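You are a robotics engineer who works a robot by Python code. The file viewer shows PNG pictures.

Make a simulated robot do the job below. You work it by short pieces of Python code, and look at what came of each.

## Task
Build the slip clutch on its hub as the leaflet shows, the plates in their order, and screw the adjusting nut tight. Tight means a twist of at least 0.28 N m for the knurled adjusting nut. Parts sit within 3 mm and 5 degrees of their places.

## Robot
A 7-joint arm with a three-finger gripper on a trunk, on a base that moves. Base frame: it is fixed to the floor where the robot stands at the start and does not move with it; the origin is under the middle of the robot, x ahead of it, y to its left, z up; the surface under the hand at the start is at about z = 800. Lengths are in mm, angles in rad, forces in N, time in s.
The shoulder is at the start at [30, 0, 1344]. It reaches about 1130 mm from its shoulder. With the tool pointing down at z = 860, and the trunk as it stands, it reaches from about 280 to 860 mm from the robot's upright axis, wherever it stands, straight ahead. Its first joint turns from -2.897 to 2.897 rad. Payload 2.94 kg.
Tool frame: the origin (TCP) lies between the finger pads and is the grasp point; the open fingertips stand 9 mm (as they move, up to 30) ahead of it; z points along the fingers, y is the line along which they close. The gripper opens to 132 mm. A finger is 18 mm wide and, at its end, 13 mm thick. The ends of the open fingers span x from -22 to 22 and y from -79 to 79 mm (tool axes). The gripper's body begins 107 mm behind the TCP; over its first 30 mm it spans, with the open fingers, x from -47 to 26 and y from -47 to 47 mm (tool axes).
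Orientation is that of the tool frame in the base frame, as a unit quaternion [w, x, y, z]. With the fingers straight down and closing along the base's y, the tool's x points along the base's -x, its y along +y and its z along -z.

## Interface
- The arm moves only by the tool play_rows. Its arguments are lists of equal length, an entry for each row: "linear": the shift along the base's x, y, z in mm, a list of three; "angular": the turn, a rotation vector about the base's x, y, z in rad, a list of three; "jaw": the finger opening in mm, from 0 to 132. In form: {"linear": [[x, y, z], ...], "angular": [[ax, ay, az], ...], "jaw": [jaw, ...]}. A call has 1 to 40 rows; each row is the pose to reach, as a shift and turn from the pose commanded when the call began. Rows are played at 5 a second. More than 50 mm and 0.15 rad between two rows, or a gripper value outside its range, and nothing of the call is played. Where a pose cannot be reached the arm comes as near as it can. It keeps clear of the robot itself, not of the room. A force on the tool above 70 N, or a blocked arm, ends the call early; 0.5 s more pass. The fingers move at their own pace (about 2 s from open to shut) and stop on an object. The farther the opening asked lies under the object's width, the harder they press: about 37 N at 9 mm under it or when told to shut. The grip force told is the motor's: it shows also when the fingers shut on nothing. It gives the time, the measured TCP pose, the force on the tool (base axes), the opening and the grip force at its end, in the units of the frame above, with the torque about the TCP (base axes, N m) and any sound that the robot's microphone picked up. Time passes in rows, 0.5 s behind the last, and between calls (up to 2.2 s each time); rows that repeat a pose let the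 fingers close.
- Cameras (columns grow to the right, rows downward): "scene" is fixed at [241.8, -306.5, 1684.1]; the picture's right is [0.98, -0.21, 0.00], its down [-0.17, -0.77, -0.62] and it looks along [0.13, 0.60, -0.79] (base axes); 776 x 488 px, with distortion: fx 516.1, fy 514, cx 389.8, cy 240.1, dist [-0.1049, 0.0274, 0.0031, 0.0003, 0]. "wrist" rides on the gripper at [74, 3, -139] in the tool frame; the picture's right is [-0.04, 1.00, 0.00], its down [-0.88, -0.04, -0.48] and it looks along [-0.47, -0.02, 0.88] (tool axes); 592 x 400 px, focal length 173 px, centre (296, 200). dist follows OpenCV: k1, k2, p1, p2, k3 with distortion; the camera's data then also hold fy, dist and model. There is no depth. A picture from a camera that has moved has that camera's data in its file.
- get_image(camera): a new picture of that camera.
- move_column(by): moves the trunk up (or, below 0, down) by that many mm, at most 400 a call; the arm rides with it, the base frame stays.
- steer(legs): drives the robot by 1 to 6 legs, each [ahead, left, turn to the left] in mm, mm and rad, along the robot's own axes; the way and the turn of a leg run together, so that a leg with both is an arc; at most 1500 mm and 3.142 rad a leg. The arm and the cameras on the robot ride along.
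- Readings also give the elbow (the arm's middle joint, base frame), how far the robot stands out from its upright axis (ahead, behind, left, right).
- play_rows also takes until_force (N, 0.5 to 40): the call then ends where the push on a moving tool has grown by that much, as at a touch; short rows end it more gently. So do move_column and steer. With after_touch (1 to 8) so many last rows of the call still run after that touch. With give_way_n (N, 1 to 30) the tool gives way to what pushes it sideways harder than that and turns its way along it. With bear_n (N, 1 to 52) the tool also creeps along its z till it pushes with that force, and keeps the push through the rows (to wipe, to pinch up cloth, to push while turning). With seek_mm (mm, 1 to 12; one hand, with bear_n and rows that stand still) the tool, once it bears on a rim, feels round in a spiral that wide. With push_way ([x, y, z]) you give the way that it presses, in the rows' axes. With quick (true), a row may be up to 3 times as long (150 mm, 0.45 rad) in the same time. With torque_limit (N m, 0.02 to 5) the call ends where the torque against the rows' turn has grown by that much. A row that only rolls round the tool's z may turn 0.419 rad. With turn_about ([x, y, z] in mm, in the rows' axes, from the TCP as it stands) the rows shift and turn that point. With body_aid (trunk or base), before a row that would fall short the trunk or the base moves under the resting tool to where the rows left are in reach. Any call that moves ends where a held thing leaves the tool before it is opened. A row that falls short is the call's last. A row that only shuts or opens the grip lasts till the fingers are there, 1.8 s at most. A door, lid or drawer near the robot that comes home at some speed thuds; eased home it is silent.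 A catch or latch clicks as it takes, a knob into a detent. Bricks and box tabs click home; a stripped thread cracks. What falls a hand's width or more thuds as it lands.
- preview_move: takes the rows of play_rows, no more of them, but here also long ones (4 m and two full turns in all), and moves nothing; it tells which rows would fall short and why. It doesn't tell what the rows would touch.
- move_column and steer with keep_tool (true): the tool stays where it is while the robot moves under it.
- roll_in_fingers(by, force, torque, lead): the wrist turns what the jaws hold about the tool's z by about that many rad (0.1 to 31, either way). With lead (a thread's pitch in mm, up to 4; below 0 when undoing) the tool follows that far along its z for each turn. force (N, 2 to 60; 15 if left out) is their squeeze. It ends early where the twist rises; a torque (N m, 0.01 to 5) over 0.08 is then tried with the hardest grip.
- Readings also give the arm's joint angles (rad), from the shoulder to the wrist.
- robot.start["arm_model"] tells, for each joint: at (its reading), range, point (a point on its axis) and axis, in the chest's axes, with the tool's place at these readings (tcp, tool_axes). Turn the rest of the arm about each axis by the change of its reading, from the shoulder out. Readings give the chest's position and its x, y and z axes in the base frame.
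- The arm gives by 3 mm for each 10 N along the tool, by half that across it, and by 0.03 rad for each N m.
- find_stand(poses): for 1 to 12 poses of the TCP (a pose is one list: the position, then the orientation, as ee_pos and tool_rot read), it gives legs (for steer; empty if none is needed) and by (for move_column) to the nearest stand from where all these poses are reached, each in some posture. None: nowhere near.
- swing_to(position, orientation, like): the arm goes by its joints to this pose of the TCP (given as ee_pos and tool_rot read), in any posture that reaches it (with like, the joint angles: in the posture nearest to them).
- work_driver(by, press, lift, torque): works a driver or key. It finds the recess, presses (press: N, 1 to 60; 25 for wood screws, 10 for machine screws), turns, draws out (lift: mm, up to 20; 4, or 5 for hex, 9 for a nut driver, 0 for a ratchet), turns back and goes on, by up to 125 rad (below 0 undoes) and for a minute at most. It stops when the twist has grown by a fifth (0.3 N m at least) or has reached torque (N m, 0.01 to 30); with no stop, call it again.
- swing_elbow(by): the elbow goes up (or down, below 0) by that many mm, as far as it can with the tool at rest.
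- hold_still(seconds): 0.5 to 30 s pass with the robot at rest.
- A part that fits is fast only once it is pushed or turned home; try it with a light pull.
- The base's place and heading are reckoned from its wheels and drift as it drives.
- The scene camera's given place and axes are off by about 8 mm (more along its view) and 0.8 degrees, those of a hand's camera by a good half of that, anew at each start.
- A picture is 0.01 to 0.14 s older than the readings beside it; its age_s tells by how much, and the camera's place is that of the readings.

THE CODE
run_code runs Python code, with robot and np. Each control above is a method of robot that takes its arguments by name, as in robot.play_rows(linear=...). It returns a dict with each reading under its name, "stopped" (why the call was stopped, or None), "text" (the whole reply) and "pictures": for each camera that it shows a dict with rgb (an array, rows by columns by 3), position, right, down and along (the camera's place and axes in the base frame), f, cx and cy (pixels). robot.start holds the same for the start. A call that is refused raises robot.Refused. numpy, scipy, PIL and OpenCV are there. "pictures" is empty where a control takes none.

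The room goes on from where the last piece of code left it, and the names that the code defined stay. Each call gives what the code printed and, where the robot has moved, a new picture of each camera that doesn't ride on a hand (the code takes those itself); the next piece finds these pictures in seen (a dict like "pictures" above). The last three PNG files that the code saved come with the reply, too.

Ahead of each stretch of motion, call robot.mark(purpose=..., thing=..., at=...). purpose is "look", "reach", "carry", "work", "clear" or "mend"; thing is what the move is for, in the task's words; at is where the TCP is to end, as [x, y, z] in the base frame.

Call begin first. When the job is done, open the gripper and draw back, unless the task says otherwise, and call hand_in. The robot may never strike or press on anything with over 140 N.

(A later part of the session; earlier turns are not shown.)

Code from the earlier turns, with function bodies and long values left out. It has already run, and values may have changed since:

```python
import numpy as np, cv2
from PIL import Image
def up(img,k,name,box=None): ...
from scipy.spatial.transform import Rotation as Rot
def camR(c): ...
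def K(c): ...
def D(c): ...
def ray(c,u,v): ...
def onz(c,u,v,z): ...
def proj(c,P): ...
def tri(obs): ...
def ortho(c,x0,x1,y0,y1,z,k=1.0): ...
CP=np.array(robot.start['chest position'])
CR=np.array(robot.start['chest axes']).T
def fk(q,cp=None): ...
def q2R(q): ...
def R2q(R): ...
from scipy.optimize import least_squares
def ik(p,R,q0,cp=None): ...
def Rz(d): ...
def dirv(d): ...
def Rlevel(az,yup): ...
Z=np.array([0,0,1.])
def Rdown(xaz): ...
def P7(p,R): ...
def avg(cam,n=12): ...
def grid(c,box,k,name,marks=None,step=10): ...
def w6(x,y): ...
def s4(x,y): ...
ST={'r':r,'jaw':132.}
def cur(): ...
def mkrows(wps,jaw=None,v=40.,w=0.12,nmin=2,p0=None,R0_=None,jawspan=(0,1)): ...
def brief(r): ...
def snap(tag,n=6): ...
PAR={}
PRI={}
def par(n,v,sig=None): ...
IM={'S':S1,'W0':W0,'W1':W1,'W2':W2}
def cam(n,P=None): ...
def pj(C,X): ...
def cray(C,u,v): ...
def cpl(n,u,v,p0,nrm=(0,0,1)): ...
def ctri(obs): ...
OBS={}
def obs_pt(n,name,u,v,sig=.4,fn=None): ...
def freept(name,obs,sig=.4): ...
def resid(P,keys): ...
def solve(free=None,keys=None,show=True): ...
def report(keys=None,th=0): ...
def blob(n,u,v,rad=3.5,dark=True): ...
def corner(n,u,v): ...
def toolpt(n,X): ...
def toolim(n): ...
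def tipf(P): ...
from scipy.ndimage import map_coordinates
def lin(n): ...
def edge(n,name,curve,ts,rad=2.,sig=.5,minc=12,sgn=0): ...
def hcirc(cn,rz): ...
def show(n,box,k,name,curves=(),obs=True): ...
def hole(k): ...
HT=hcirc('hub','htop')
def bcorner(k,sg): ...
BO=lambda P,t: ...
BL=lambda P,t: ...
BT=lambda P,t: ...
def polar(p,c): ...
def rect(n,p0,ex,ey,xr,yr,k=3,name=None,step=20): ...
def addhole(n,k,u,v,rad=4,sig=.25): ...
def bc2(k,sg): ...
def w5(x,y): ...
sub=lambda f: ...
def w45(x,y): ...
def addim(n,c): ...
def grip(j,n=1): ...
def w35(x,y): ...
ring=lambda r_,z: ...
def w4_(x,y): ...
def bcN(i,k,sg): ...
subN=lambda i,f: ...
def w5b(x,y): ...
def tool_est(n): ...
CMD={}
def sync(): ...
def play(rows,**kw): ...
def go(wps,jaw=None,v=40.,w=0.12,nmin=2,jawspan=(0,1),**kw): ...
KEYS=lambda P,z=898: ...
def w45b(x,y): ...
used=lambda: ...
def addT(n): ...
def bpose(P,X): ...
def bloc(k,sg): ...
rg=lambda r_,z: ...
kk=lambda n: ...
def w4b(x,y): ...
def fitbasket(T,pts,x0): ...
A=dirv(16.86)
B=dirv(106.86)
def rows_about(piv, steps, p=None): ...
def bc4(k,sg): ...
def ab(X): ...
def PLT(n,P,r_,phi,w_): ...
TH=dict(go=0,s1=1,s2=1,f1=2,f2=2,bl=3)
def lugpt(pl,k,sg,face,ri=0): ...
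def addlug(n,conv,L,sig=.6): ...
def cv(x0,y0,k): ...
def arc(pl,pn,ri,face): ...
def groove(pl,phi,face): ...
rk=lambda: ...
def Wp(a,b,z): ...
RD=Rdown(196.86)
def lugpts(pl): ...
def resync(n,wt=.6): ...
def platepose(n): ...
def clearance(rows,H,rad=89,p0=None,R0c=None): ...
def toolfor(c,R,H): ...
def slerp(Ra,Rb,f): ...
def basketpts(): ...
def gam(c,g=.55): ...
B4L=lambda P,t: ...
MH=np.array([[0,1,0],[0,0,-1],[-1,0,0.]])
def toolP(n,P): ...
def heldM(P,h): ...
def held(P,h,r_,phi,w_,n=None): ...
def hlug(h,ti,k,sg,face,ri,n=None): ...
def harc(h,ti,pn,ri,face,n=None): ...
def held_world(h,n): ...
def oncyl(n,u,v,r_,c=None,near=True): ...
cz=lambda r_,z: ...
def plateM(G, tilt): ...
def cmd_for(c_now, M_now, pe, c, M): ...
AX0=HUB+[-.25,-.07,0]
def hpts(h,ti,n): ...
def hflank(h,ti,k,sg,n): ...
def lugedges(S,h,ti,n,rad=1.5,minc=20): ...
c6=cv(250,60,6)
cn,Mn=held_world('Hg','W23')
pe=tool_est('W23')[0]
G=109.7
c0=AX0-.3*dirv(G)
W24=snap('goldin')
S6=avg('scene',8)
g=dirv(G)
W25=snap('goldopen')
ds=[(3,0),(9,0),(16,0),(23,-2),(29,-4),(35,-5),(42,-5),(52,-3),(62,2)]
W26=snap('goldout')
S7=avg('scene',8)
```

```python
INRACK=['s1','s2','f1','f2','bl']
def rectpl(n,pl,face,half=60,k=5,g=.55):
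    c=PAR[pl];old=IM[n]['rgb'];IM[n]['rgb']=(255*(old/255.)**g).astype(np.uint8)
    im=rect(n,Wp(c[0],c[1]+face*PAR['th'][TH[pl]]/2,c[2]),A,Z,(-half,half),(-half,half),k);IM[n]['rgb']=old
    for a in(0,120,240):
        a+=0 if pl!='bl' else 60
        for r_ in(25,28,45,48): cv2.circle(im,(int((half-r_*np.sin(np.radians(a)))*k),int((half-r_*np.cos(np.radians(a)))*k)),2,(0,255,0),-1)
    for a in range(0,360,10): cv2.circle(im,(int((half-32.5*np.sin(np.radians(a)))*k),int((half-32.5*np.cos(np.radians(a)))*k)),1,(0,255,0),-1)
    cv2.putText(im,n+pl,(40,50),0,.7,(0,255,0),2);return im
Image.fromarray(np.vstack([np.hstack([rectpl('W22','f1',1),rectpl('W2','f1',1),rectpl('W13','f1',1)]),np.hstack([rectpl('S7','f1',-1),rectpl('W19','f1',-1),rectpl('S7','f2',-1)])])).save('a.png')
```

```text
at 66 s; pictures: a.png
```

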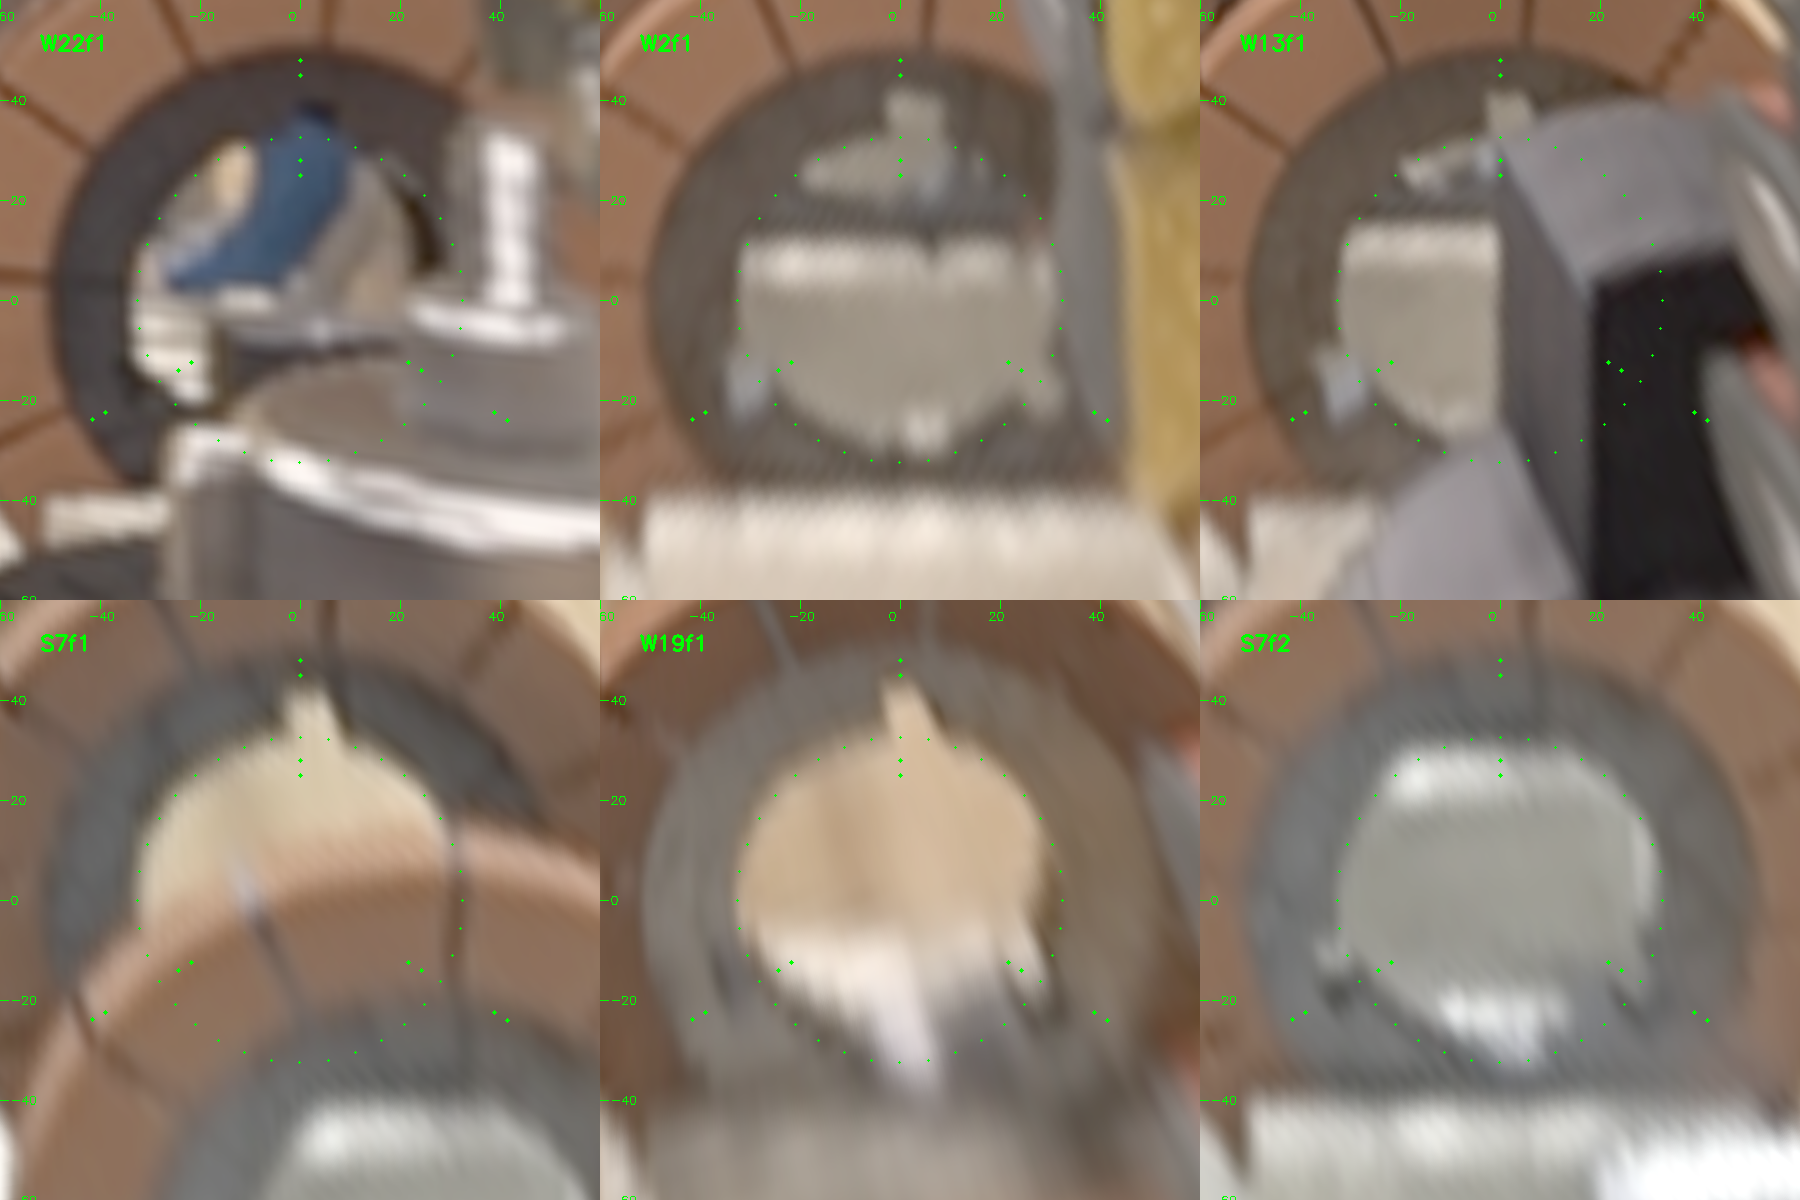

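```python
def grooves(n,pl,face,ks,sp0=-5.3):
    C=cam(n);g=lin(n).mean(2);P=dict(PAR);v=PAR[pl].copy();v[3]=0;P[pl]=v;out=[]
    for k in ks:
        ph=np.arange(-5,5.01,.1)+sp0+30*k
        pr=np.mean([map_coordinates(g,pj(C,PLT(pl,P,r_,ph,face*1.9)).T[::-1],order=1) for r_ in np.arange(56,71,2.)],0)
        w_=np.clip((np.median(pr)-pr)-.4*(np.median(pr)-pr.min()),0,None);out.append(round(float((w_*ph).sum()/w_.sum()-30*k),1))
    print(n,pl,out)
grooves('W22','f1',1,[0,1,2,3,4]);grooves('W2','f1',1,[0,1,2,3,4]);grooves('W13','f1',1,[0,1,2,3,4]);grooves('S','f1',-1,[-2,-1,0,1,2,3]);grooves('W19','f1',-1,[0,1,2])
grooves('W2','f2',1,[0,1,2,3]);grooves('W13','f2',1,[-1,0,1,2,3]);grooves('S7','f2',-1,[-1,0,1,2,3])
def pickR(phi): return Rot.from_rotvec(-B*np.radians(phi)).as_matrix()@RD
print(pickR(27.5)[:,2]@A)
def pickpose(pl,phi,rt):
    c=PAR[pl];R_=pickR(phi);return Wp(*c[:3])-R_[:,2]*rt,R_
for pl in('f1','f2'):
    p_,R_=pickpose(pl,27.5,85);print(ab(p_),ik(p_-[-188,254,-150]+np.array([0,0,0]),R_,np.array([.2,.2,.7,1.5,0,.4,-.5])))
```

```text
W22 f1 [-5.6, -5.5, -5.4, -4.7, -5.0]
W2 f1 [-5.6, -5.2, -4.8, -4.5, -4.4]
W13 f1 [-5.6, -5.3, -4.9, -4.7, -4.9]
S f1 [-5.8, -5.5, -5.2, -5.1, -4.8, -5.4]
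W19 f1 [-1.1, -8.8, -4.4]
W2 f2 [-5.5, -5.2, -5.0, -5.9]
W13 f2 [-5.4, -5.4, -5.2, -5.0, -4.9]
S7 f2 [-5.1, -5.4, -5.2, -4.5, -5.5]
0.4617486132350339
[[ -24.6 -147.   958. ]] (array([ 0.36, -0.45,  1.41,  1.49,  0.79,  0.41, -1.35]), np.float64(0.002742148133227249))
[[ -24.5 -182.2  957.7]] (array([ 0.43, -0.36,  1.37,  1.44,  0.8 ,  0.44, -1.41]), np.float64(0.0026325924135292963))
at 66 s; pictures: none, as the robot has not moved
```

```python
for pl in('f1','f2'):
    PAR[pl][3]=-5.2;PRI[pl][0][3]=-5.2;PRI[pl][1][3]=.2
def handpts(j):
    h=j/2;P=[]
    for z in(29,15,3,-10,-23,-49):
        t=13 if z>10 else 21
        for x in(-22,0,22): P+=[[x,h,z],[x,h+t,z]]
        for x in(-9,9): P+=[[x,-h,z],[x,-h-t,z]]
    P+=[[x,y,z] for x in(-47,26) for y in(-47,0,47) for z in(-107,-150)]+[[90,0,-130],[74,18,-125],[74,-15,-125]]
    return np.array(P,float)
def clr(rows,pts,skip=()):
    L=np.vstack([[0,0,0],rows['linear']]);Aa=np.vstack([[0,0,0],rows['angular']]);out=[]
    for i in range(1,len(L)):
        m=1e9
        for f in(.25,.5,.75,1):
            l=L[i-1]*(1-f)+L[i]*f;a=Aa[i-1]*(1-f)+Aa[i]*f
            X=ab(CMD['p']+l+pts@(Rot.from_rotvec(a).as_matrix()@CMD['R']).T);rr=np.hypot(X[:,0],X[:,1])
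            for n in INRACK:
                if n in skip: continue
                c=PAR[n];R_=89 if n[0] in'sg' else 75
                m=min(m,np.hypot(np.clip(np.hypot(X[:,0]-c[0],X[:,2]-c[2])-R_,0,None),X[:,1]-c[1]).min())
            for R_,zt in[(6,940),(40,915),(90,895),(2000,806)]: m=min(m,np.hypot(np.clip(rr-R_,0,None),np.clip(X[:,2]-zt,0,None)).min())
        out.append(round(m))
    return out
def rowsC(wps,jaw=None,v=40,w=.12,**k): return mkrows(wps,jaw,v,w,p0=CMD['p'],R0_=CMD['R'],**k)
pg,Rg=pickpose('f1',27.6,84.5);pre=pg-Rg[:,2]*36
R0c=CMD['R']
wps=[(Wp(-10,140,945),slerp(R0c,Rg,.1)),(Wp(-20,65,1015),slerp(R0c,Rg,.45)),(Wp(-38,-70,1030),slerp(R0c,Rg,.85)),(pre-Rg[:,2]*14+B*5,Rg),(pre,Rg)]
rows=rowsC(wps,12,v=42,w=.125);print(len(rows['jaw']),clr(rows,handpts(18)));pv=robot.preview_move(**rows);print(pv['text'])
if 'every row' in pv['text']:
    robot.mark(purpose='reach',thing='friction plate',at=pg.tolist())
    r=play(rows)
    W27=snap('overf1');addim('W27',W27)
    show('W27',(150,60,450,300),4.5,'w.png',[arc('f1','fr',0,1),arc('f1','fr',0,-1),arc('f2','fr',0,1),basketpts(),lugpts('s1')]);
```

```text
15 [23, 25, 35, 48, 58, 67, 65, 57, 53, 53, 58, 70, 48, 31, 19]
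every row is in reach
t 70.4 p [323.0, 140.4, 987.0] F [0.0, -0.4, -0.6] T [0.02, 0.04, 0.0] w 13.3 g 0.0 q [0.394, 0.394, -0.077, 2.45, -1.518, -0.295, 0.895] stop None
   ["joints allow a turn about the tool's z of: [2.094, -4.887]"]
   meas-cmd [ 0.97 -0.48 -2.35] [-0.14  0.1  -0.43]
at 70 s; pictures: scene, w.png
```

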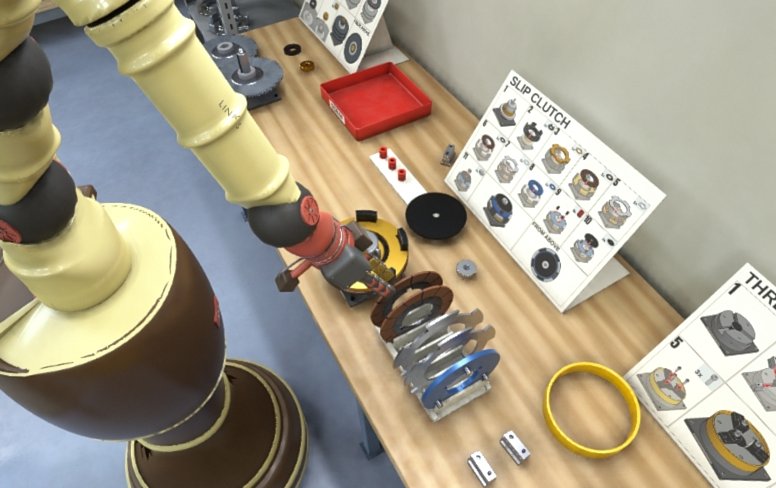

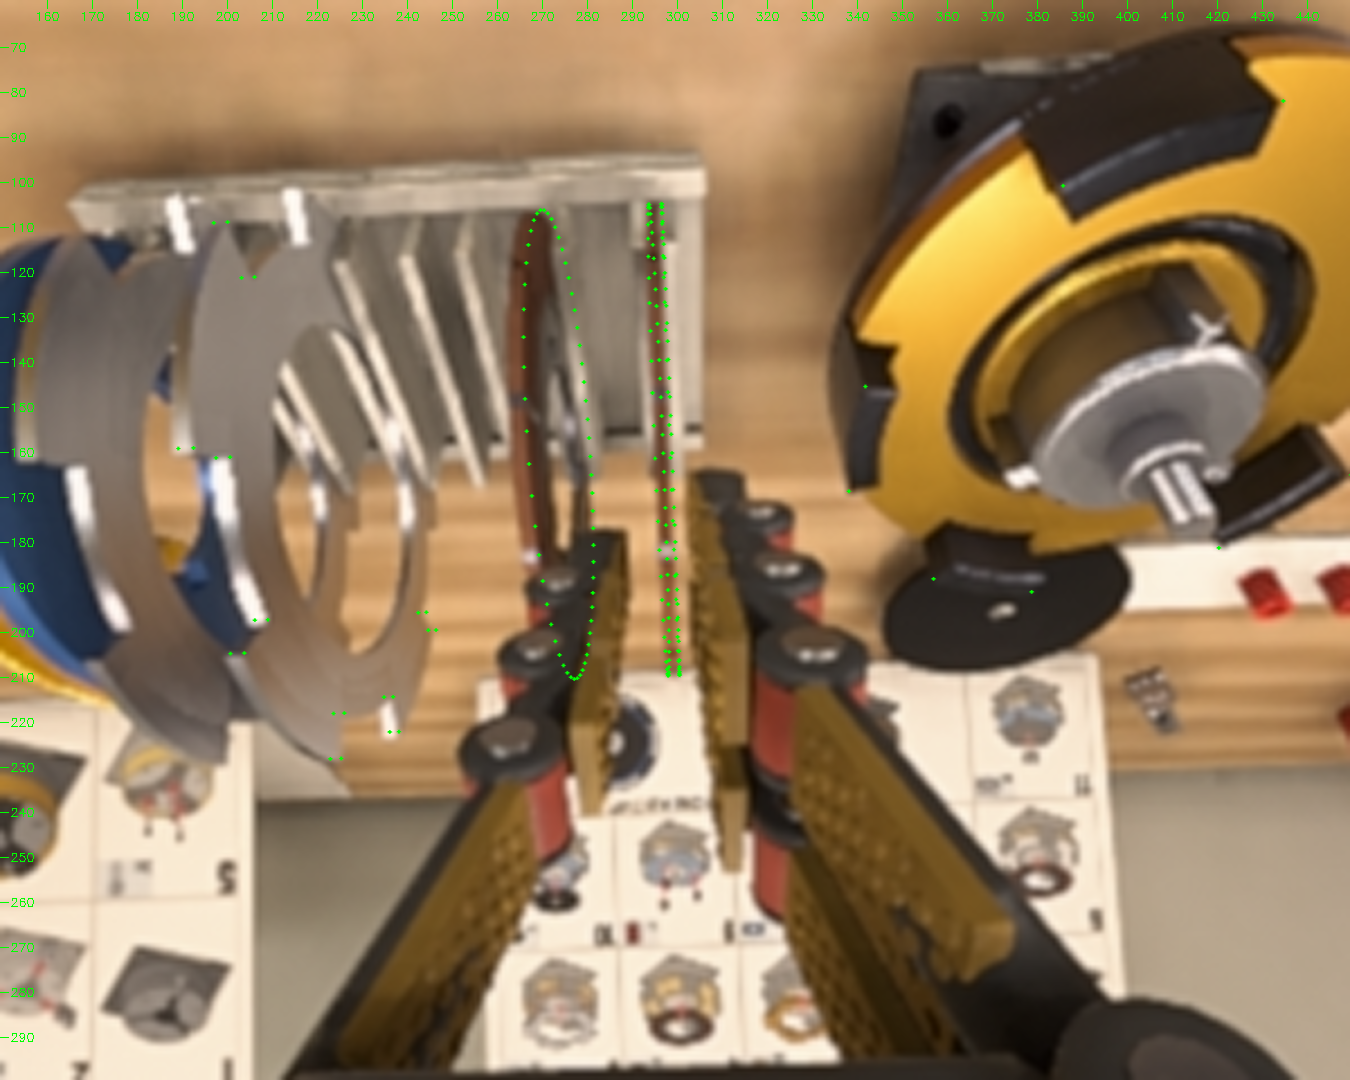

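```python
c45=cv(150,60,4.5)
def loose(n): PRI['dp_'+n]=(np.zeros(6),np.array([.8,.8,.8,.003,.003,.003]))
loose('W27')
addhole('W27',1,*c45(948,120),5,.5)
addlug('W27',c45,[('s1',1,-1,-1,0,(173,457)),('s1',0,-1,1,0,(340,761)),('s2',1,-1,-1,0,(19,464)),('s2',0,-1,1,0,(224,765)),('s1',1,1,1,0,(227,222))],.8)
for k,sg,xy in[(2,-1,(1280,103)),(3,1,(849,490)),(0,-1,(1219,544))]: obs_pt('W27','c%d%d'%(k,sg),*c45(*xy),.8,bc4(k,sg))
for it in range(2):
    solve(free=['dp_W27'],keys=kk('W27'),show=bool(it))
    edge('W27','f1o',arc('f1','fr',0,1),np.r_[-15:20:6,35:50:5],minc=15,rad=1.3);edge('W27','f1m',arc('f1','fr',0,-1),np.r_[-15:20:6,35:50:5],minc=15,rad=1.3);edge('W27','f2m',arc('f2','fr',0,-1),np.r_[35:110:8],minc=15)
solve(free=['dp_W27'],keys=kk('W27'));report(kk('W27'))
pe,Re=tool_est('W27');print(pe-CMD['p'],Rot.from_matrix(Re@CMD['R'].T).as_rotvec(degrees=True))
def corr(n,p,R,wt=1.):
    # commanded pose that should give the true pose (p,R), by the error seen in picture n
    pe,Re=tool_est(n);return p-wt*(pe-CMD['p']),Rot.from_rotvec(-wt*Rot.from_matrix(Re@CMD['R'].T).as_rotvec()).as_matrix()@R
r=go([corr('W27',pg,Rg,.7)],v=5,until_force=5)
W28=snap('atf1');addim('W28',W28);loose('W28')
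show('W28',(150,40,450,280),4.5,'w.png',[arc('f1','fr',0,1),arc('f1','fr',0,-1),arc('f2','fr',0,1),basketpts(),lugpts('s1')]);
```

```text
dp_W27 [-0.12, -0.03, -0.57, 0.0, 0.0, -0.0] +- [0.47, 0.42, 0.48, 0.0, 0.0, 0.0]
dp_W27 [-0.12, -0.03, -0.57, 0.0, 0.0, -0.0] +- [0.47, 0.42, 0.48, 0.0, 0.0, 0.0]
[(('W27', 'h2'), 2, 0.35), (('W27', 's11-1-10'), 2, 0.84), (('W27', 's10-110'), 2, 0.18), (('W27', 's21-1-10'), 2, 0.74), (('W27', 's20-110'), 2, 0.37), (('W27', 's11110'), 2, 0.7), (('W27', 'c2-1'), 2, 0.16), (('W27', 'c31'), 2, 0.51), (('W27', 'c0-1'), 2, 0.69), (('W27', 'f1o'), 9, 0.18), (('W27', 'f1m'), 9, 0.18), (('W27', 'f2m'), 9, 0.19)]
[ 0.62 -1.56 -2.51] [ 0.01  0.22 -0.61]
t 73.3 p [337.3, 148.0, 958.4] F [0.5, -0.2, -0.1] T [0.02, 0.01, -0.02] w 13.3 g 0.0 q [0.365, 0.435, -0.016, 2.4, -1.311, -0.297, 0.7] stop None
   ["joints allow a turn about the tool's z of: [2.269, -4.887]"]
   meas-cmd [-0.26  1.19 -0.8 ] [-0.27 -0.14 -0.55]
at 73 s; pictures: scene, w.png
```

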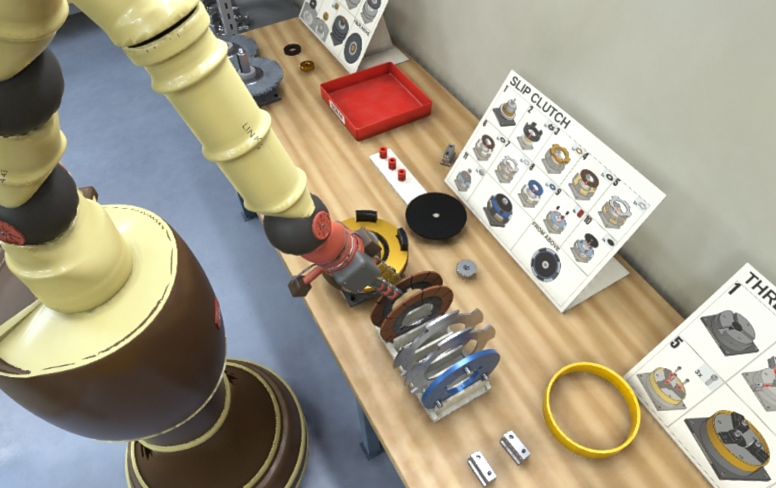

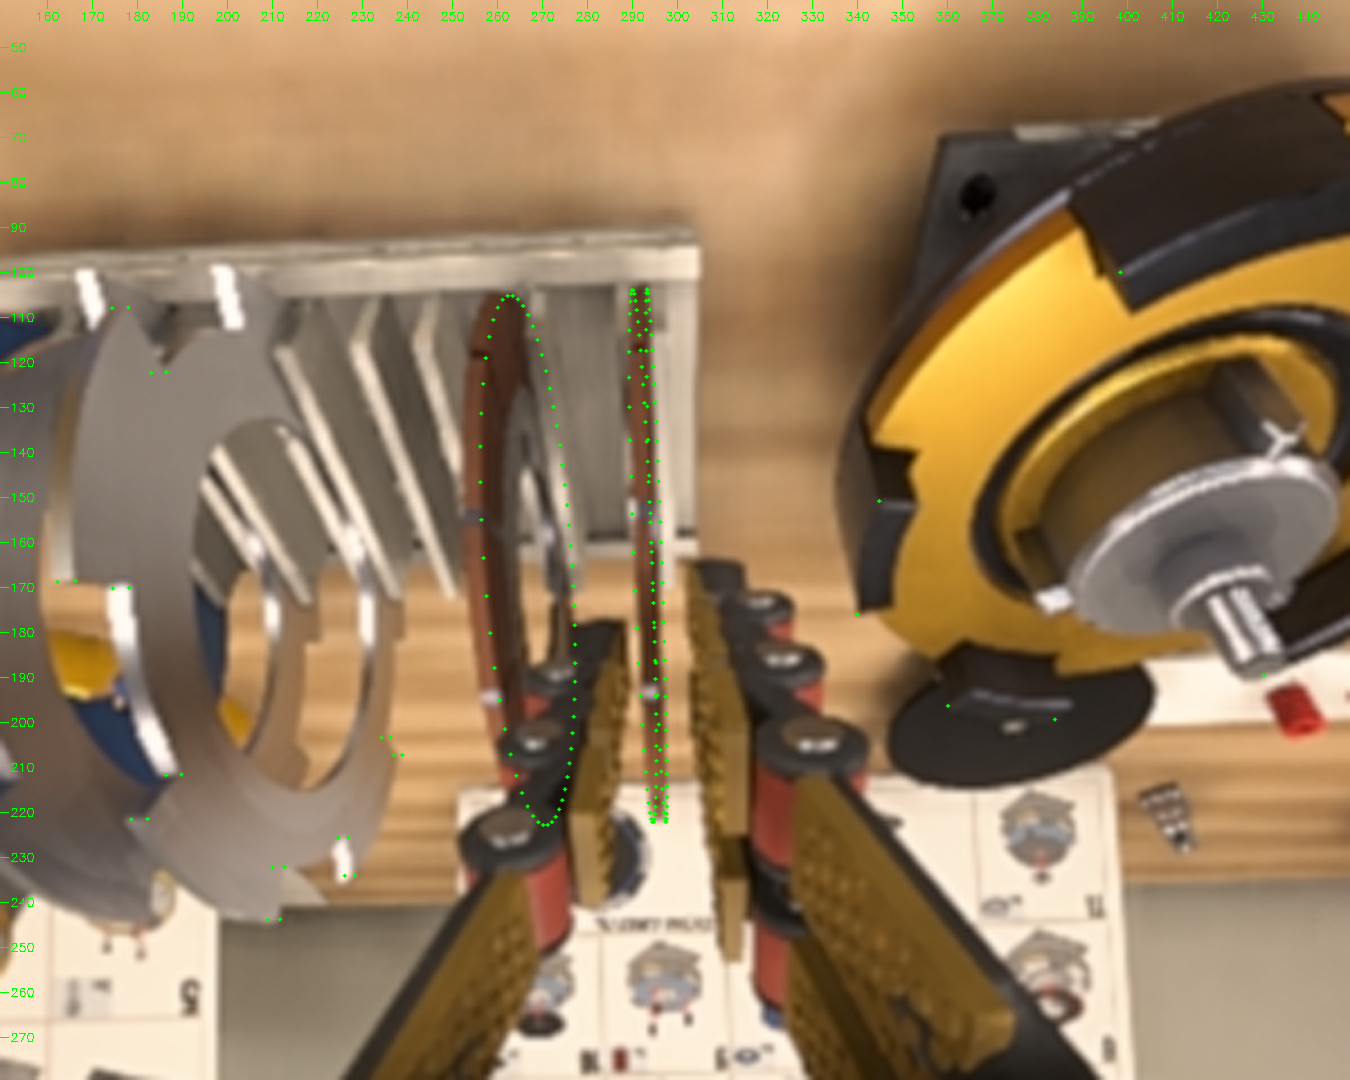

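```python
c45=cv(150,40,4.5)
addhole('W28',1,*c45(978,195),6,.5)
addlug('W28',c45,[('s1',1,-1,-1,0,(55,583)),('s1',0,-1,1,0,(276,921)),('s1',1,1,1,0,(127,305))],.8)
for k,sg,xy in[(3,1,(859,613))]: obs_pt('W28','c%d%d'%(k,sg),*c45(*xy),.8,bc4(k,sg))
for it in range(3):
    solve(free=['dp_W28'],keys=kk('W28'),show=it==2)
    edge('W28','f1o',arc('f1','fr',0,1),np.r_[-15:20:6,35:50:5],minc=15,rad=1.5);edge('W28','f1m',arc('f1','fr',0,-1),np.r_[-15:20:6,35:50:5],minc=15,rad=1.5);edge('W28','f2m',arc('f2','fr',0,-1),np.r_[35:110:8],minc=15)
report(kk('W28'))
def inhand(pl,n):
    pe,Re=tool_est(n);c_,M_=platepose(pl);t=Re.T@(c_-pe);M=Re.T@M_;print('in hand',t,Rot.from_matrix(M@MH.T).as_rotvec(degrees=True));return t,M
H=inhand('f1','W28')
dy=H[0][1]*B
r=play(dict(linear=[dy.tolist()]*2,angular=[[0,0,0]]*2,jaw=[ST['jaw'],0]))
W29=snap('f1grip');addim('W29',W29);loose('W29')
H=(H[0]*[1,0,1],H[1]);INRACK.remove('f1')
def carry_wps(pl,Rg,H,RL,zc=962,lift=135):
    c=PAR[pl][:3].copy();top=c[2]+lift
    w=[(CMD['p']+Z*10,CMD['R']),(CMD['p']+Z*60,CMD['R']),(CMD['p']+Z*(lift-20),CMD['R'])]
    for f,fb,z in[(.14,.93,top+10),(.45,.62,top+5),(.75,.27,(top+zc)/2+8),(1,0,zc)]:
        R_=slerp(Rg,RL,f);w.append((toolfor(Wp(c[0]*fb,c[1]*fb,z),R_,H),R_))
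    return w
RL=plateM(G,2)@MH.T
wps=carry_wps('f1',Rg,H,RL)
rows=rowsC(wps,None,v=40,w=.12);print(len(rows['jaw']),clearance(rows,H,75));print(robot.preview_move(**rows)['text'])
Image.fromarray(np.hstack([grid(W28,(240,70,350,260),5,None),grid(W29,(240,70,350,260),5,None)])).save('a.png')
```

```text
dp_W28 [0.92, -0.43, -0.51, 0.0, 0.0, -0.0] +- [0.46, 0.42, 0.49, 0.0, 0.0, 0.0]
[(('W28', 'h2'), 2, 0.34), (('W28', 's11-1-10'), 2, 0.18), (('W28', 's10-110'), 2, 0.61), (('W28', 's11110'), 2, 0.2), (('W28', 'c31'), 2, 0.06), (('W28', 'f1o'), 9, 0.61), (('W28', 'f1m'), 9, 0.22), (('W28', 'f2m'), 7, 0.58)]
in hand [ 0.65 -1.6  85.4 ] [-0.39 32.99 -0.18]
t 74.6 p [337.7, 146.1, 959.4] F [-1.0, -0.1, 0.6] T [-0.02, 0.05, 0.0] w 3.9 g 35.2 q [0.368, 0.44, -0.023, 2.396, -1.332, -0.295, 0.717] stop None
   ["joints allow a turn about the tool's z of: [2.269, -4.887]"]
   meas-cmd [-0.33  0.82  0.2 ] [-0.23  0.12 -0.42]
18 [34, 34, 34, 32, 29, 29, 30, 32, 36, 41, 47, 54, 62, 70, 61, 52, 47, 44]
would fall short: row 6, 7, 8, 9, 10, 11, 12, 13, 14, 15, 16, 17, 18 (row 6: joint 5 at its end (1 is at the shoulder); short by 16.0 mm and 0.087 rad; another posture of the arm reaches the last pose; with body_aid the robot looks for a place from which the rows are in reach)
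at 75 s; pictures: scene, a.png
```

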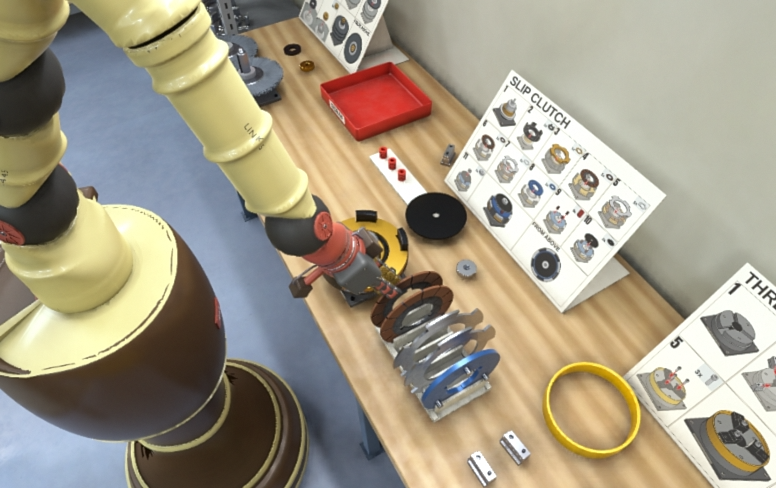

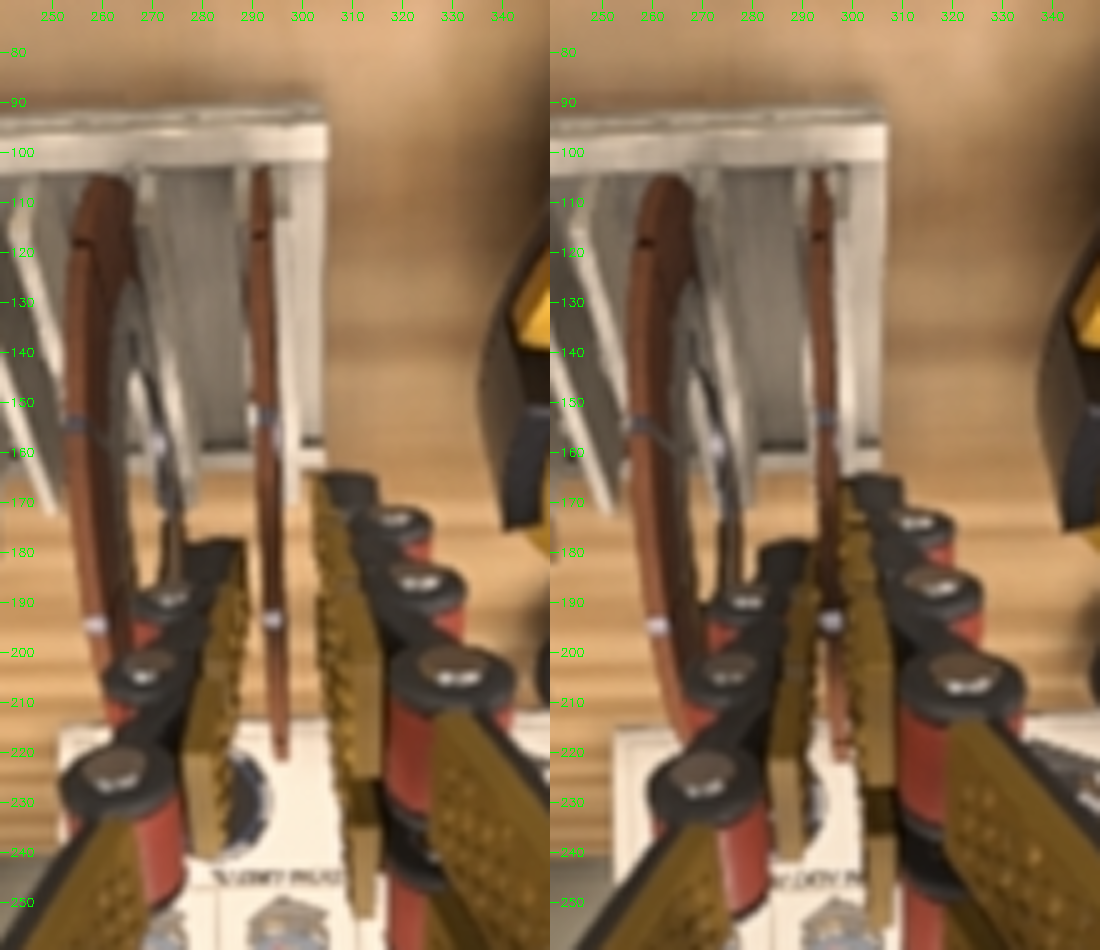

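```python
def chest():
    global CP,CR
    CP=np.array(ST['r']['chest position']);CR=np.array(ST['r']['chest axes']).T
chest();qn=np.array(ST['r']['joint angles']);p_,R_,_=fk(qn);print(p_-cur()[0],Rot.from_matrix(R_@cur()[1].T).as_rotvec(degrees=True))
def wristpath(H,cs,qa,qL,fs):
    out=[];q=qa.copy()
    for c,f in zip(cs,fs):
        qw=qa+(qL-qa)*f
        def g(x):
            p,R,_=fk(np.r_[x,qw[4:]]);return np.r_[p+R@H[0]-c,10*(x-qw[:4])]
        x=least_squares(g,qw[:4]).x;q=np.r_[x,qw[4:]];p,R,_=fk(q);out.append((p,R));print(np.round(q,2),ab(p),np.round([R[:,2]@A,R[:,2]@B],2))
    return out
qa,e=ik(CMD['p']+Z*45,CMD['R'],qn);print(qa,e)
pL=toolfor(Wp(0,0,962),RL,H);qL,e=ik(pL,RL,np.array([-0.805,0.592,0.88,1.386,-1.126,1.676,1.323]));print(qL,e)
c=PAR['f1']
mid=wristpath(H,[Wp(c[0],-139,965),Wp(c[0],-128,1005),Wp(10,-100,1035),Wp(6,-60,1030),Wp(2,-22,995)],qa,qL,[.07,.17,.33,.55,.8])
wps=[(CMD['p']+Z*10,CMD['R']),(CMD['p']+Z*45,CMD['R'])]+mid+[(pL,RL)]
rows=rowsC(wps,None,v=36,w=.12);print(len(rows['jaw']),clearance(rows,H,75));print(robot.preview_move(**rows)['text'])
```

```text
[-1.93 -0.58  2.66] [-0.04 -0.43  0.02]
[ 0.37  0.39 -0.11  2.42 -1.74 -0.3   1.13] 0.0020869128722200555
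[-0.81  0.59  0.87  1.38 -1.11  1.67  1.3 ] 1.7951799031015243e-05
[ 0.27  0.25 -0.07  2.46 -1.7  -0.16  1.15] [[ -25.1 -129.2 1039.9]] [ 0.47 -0.11]
[ 0.12  0.09 -0.    2.48 -1.63  0.04  1.16] [[ -25.6 -106.2 1077. ]] [ 0.48 -0.25]
[-0.14 -0.04  0.12  2.46 -1.53  0.35  1.19] [[ -28.3  -63.8 1102. ]] [ 0.46 -0.42]
[-0.49 -0.    0.33  2.3  -1.4   0.79  1.22] [[ -24.6   -5.3 1087.8]] [ 0.37 -0.64]
[-0.77  0.27  0.65  1.9  -1.24  1.28  1.26] [[ -16.9   55.1 1026.7]] [ 0.23 -0.9 ]
17 [34, 34, 34, 34, 35, 39, 50, 60, 69, 76, 81, 76, 68, 60, 53, 47, 44]
every row is in reach
at 75 s; pictures: scene
```

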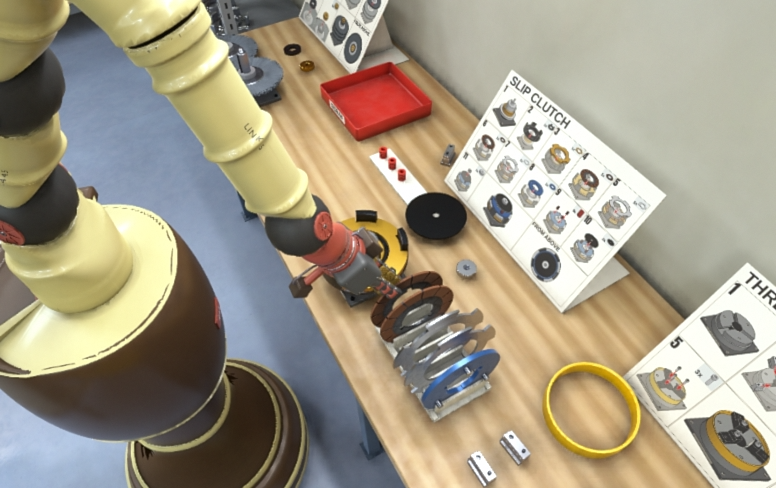

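```python
robot.mark(purpose='carry',thing='friction plate',at=toolfor(Wp(0,0,888),RL,H).tolist())
r=play(rows)
W30=snap('f1level');addim('W30',W30);loose('W30');S8=avg('scene',8);addim('S8',S8)
par('Hf',np.r_[H[0],Rot.from_matrix(H[1]@MH.T).as_rotvec(degrees=True)],[.8,.6,.8,1,.5,1])
def fpts(h,n): return np.vstack([held(PAR,h,PAR['fr'][0],np.r_[0:360:10],1.9,n),held(PAR,h,32.5,np.r_[0:360:15],1.9,n)]+[held(PAR,h,r_,np.r_[0:360:120],1.9,n) for r_ in(36,39)]+[held(PAR,h,r_,np.r_[0:360:30],1.9,n) for r_ in(58,66)])
show('W30',(270,70,450,245),6,'a.png',[basketpts(),HT,fpts('Hf','W30')]);
show('S8',(300,175,420,310),9,'b.png',[basketpts(),fpts('Hf','W30')]);
```

```text
t 78.6 p [291.2, 377.1, 964.8] F [-0.2, 0.3, -2.0] T [0.23, 0.09, -0.01] w 3.9 g 35.2 q [-0.812, 0.967, 0.066, 1.93, -1.107, 1.611, 1.421] stop None
   ["joints allow a turn about the tool's z of: [1.571, -4.363]"]
   meas-cmd [ 0.57  2.76 -0.18] [0.14 0.   0.34]
at 79 s; pictures: scene, a.png, b.png
```

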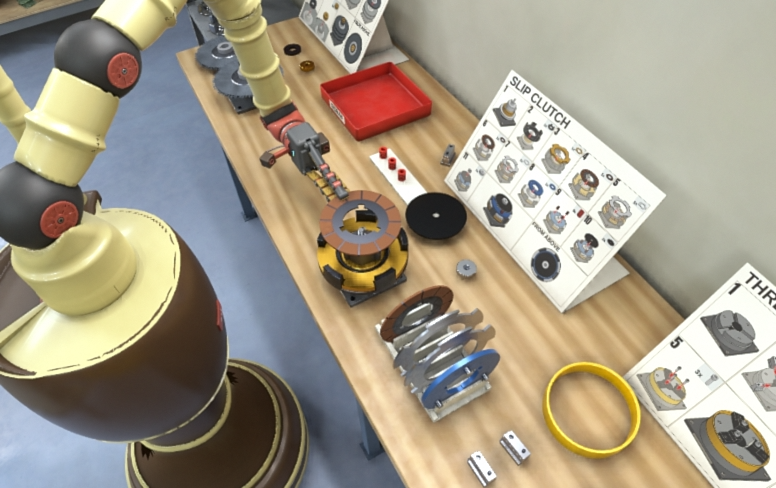

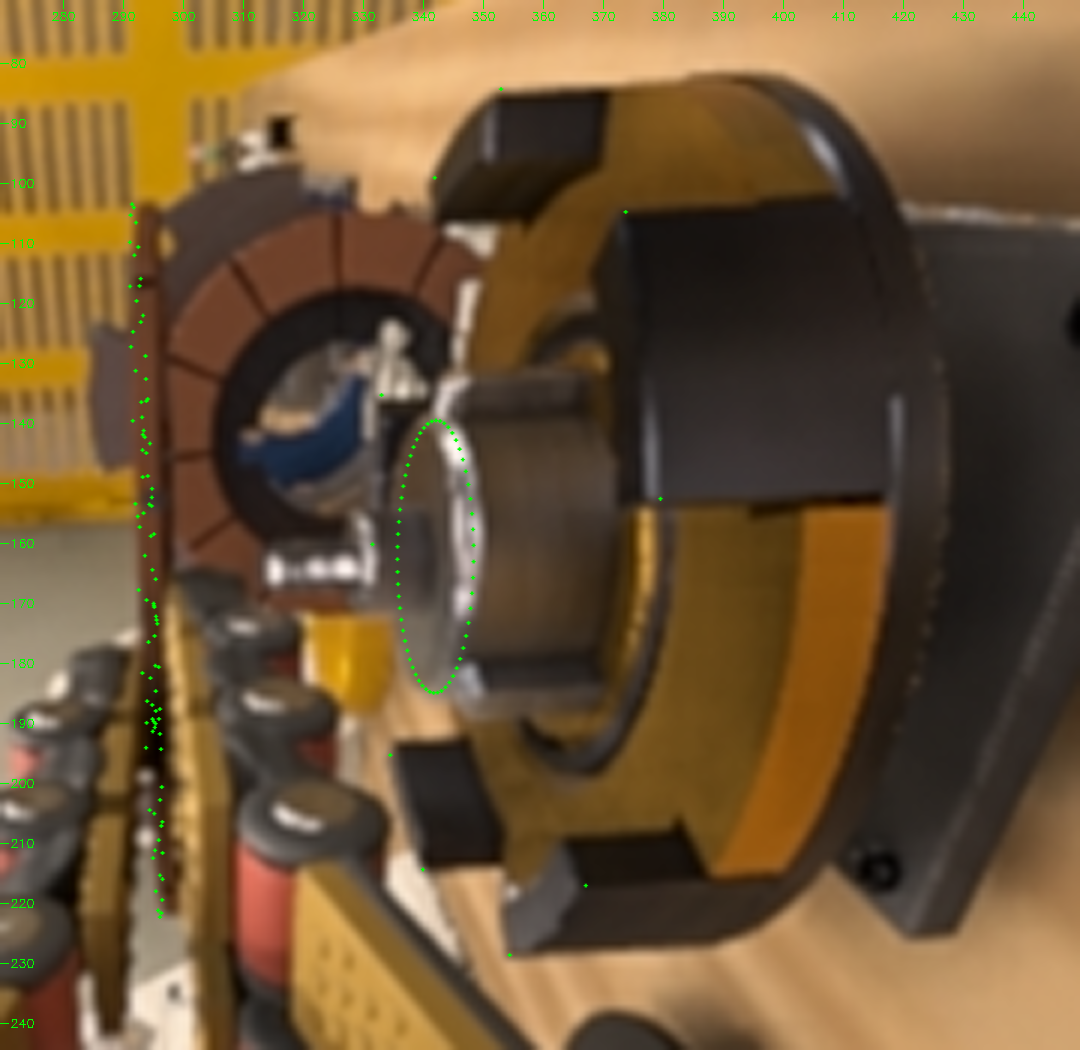

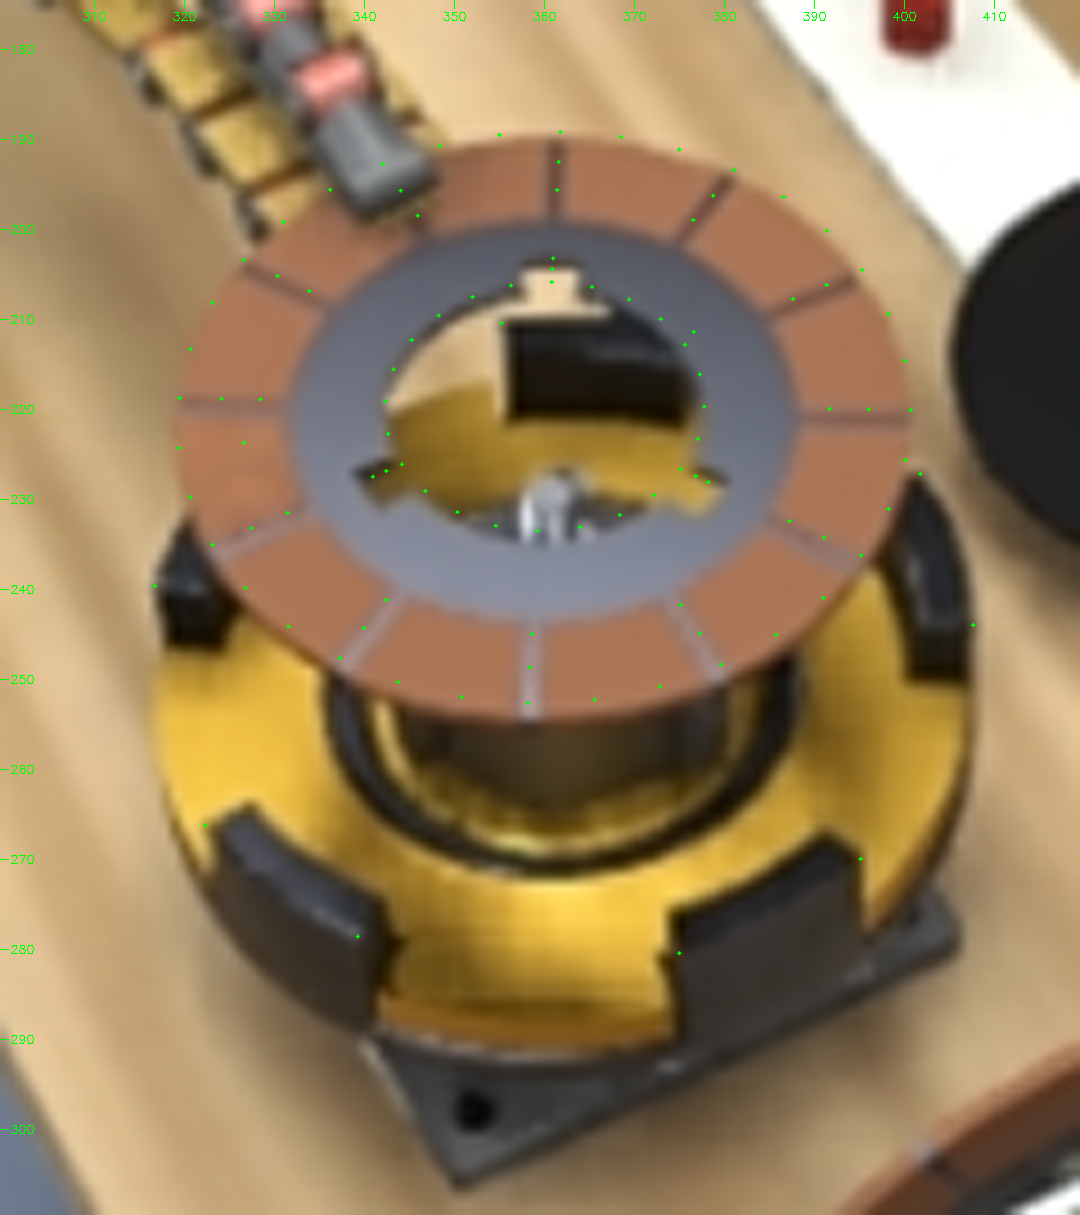

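```python
def vline(k,sg,r_=None): return lambda P,t:np.array([np.r_[P['bk4']+(P['bkf'][0] if r_ is None else r_)*dirv(P['bka4'][0]+72*k+sg*P['bkf'][3])[:2],z] for z in t])
def hcz(cn,r_,z): return lambda P,t:hcirc(cn,'x')({cn:P[cn],'x':[r_,z]},t)
def ridge(S,name,pts_fn,nrm_fn,rad=2.,sig=.4):
    # thin lines: centroid of the departure from the flanks
    C=cam(S);p=pj(C,pts_fn(PAR));q=pj(C,nrm_fn(PAR));nr=q-p;nr/=np.linalg.norm(nr,axis=1)[:,None];g=lin(S);s=np.arange(-rad,rad+.01,.1);uv=[];keep=[]
    for i in range(len(p)):
        t=np.array([-nr[i,1],nr[i,0]])
        pr=np.mean([np.stack([map_coordinates(g[...,ch],(p[i]+s[:,None]*nr[i]+o*t).T[::-1],order=1) for ch in range(3)],1) for o in(-1.5,-.75,0,.75,1.5)],0)
        d=np.linalg.norm(pr-(pr[0]+pr[-1])/2,axis=1)
        if d.max()<12 or np.linalg.norm(pr[0]-pr[-1])>.6*d.max(): continue
        w_=np.clip(d-.5*d.max(),0,None);uv.append(p[i]+nr[i]*(w_*s).sum()/w_.sum());keep.append(i)
    if len(keep): OBS[(S,name)]=(S,lambda P:pts_fn(P)[keep],np.array(uv),nr[keep],sig)
def fricedges(S,h,n,rad=1.5):
    edge(S,h+'l',harc(h,2,'fr',2,1,n),np.r_[65:375:15]+7,rad=rad,minc=15)
    edge(S,h+'o',harc(h,2,'fr',0,1,n),np.r_[-85:5:15,65:100:15]+3,rad=rad,minc=15)
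    ph=np.r_[60:361:30];ridge(S,h+'g',lambda P:held(P,h,63,ph,1.5,n),lambda P:held(P,h,63,ph+1,1.5,n))
def Tedges(T,h,ti,pn,ts,rad=1.5):
    edge(T,h+'p',harc(h,ti,pn,0,1),ts,rad=rad,minc=12);edge(T,h+'m',harc(h,ti,pn,0,-1),ts,rad=rad,minc=12)
c6=cv(270,70,6)
for k,sg,xy in[(2,-1,(497,95)),(1,-1,(658,503)),(0,1,(577,891)),(0,-1,(504,953)),(4,1,(419,870)),(4,-1,(391,744))]:
    obs_pt('W30','c%d%d'%(k,sg),*c6(*xy),.7,bc4(k,sg))
obs_pt('W30','h4',*c6(878,871),.4,hole(3))
addT('W30')
for it in range(3):
    solve(free=['dp_W30','Hf'],keys=kk('W30')+kk('S8')+kk('T30'),show=it==2)
    fricedges('S8','Hf','W30');Tedges('T30','Hf',2,'fr',np.r_[62:108:5])
    edge('W30','f2l',arc('f2','fr',2,1),np.r_[-20:120:10],minc=12);edge('W30','f2o',arc('f2','fr',0,1),np.r_[60:110:8],minc=12)
report(kk('W30')+kk('S8')+kk('T30'))
cn,Mn=held_world('Hf','W30');pe=tool_est('W30')[0];print(pe,cur()[0],CMD['p'])
# hub top in the scene view, for a like-for-like check
par('hubS',PAR['hub']);par('htS',[31,901],[1,.3]);HS=hcirc('hubS','htS')
edge('S7','hs',HS,np.r_[-30:60:8,100:185:8],minc=10);solve(free=['hubS','htS'],keys=[('S7','hs')]);OBS.pop(('S7','hs'));print(PAR.pop('hubS')-PAR['hub']);PAR.pop('htS')
show('S8',(310,180,410,265),11,'b.png',[fpts('Hf','W30')]);
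```

```text
dp_W30 [-0.26, -0.53, -0.42, 0.0, -0.0, 0.0] +- [0.49, 0.42, 0.51, 0.0, 0.0, 0.0]
Hf [1.25, 0.69, 86.11, -1.51, 32.93, 0.02] +- [0.38, 0.41, 0.55, 0.32, 0.23, 0.32]
[(('W30', 'c2-1'), 2, 0.63), (('W30', 'c1-1'), 2, 0.34), (('W30', 'c01'), 2, 0.78), (('W30', 'c0-1'), 2, 0.49), (('W30', 'c41'), 2, 0.14), (('W30', 'c4-1'), 2, 1.41), (('W30', 'h4'), 2, 0.3), (('W30', 'f2l'), 14, 0.13), (('W30', 'f2o'), 5, 0.84), (('S8', 'Hfl'), 11, 0.28), (('S8', 'Hfo'), 5, 0.21), (('S8', 'Hfg'), 11, 0.11), (('T30', 'Hfp'), 6, 0.55), (('T30', 'Hfm'), 8, 0.43)]
centre rel hub [  0.48   0.9  960.36] mark az 77.03 up a,b (deg) [-0.31 -3.56]
[290.73 375.8  964.24] [291.2 377.1 964.8] [290.63 374.34 964.98]
hubS [318.14, 291.64] +- [0.33, 0.72]
htS [30.97, 901.0] +- [0.36, 0.3]
[-0.66 -1.91]
at 79 s; pictures: b.png
```

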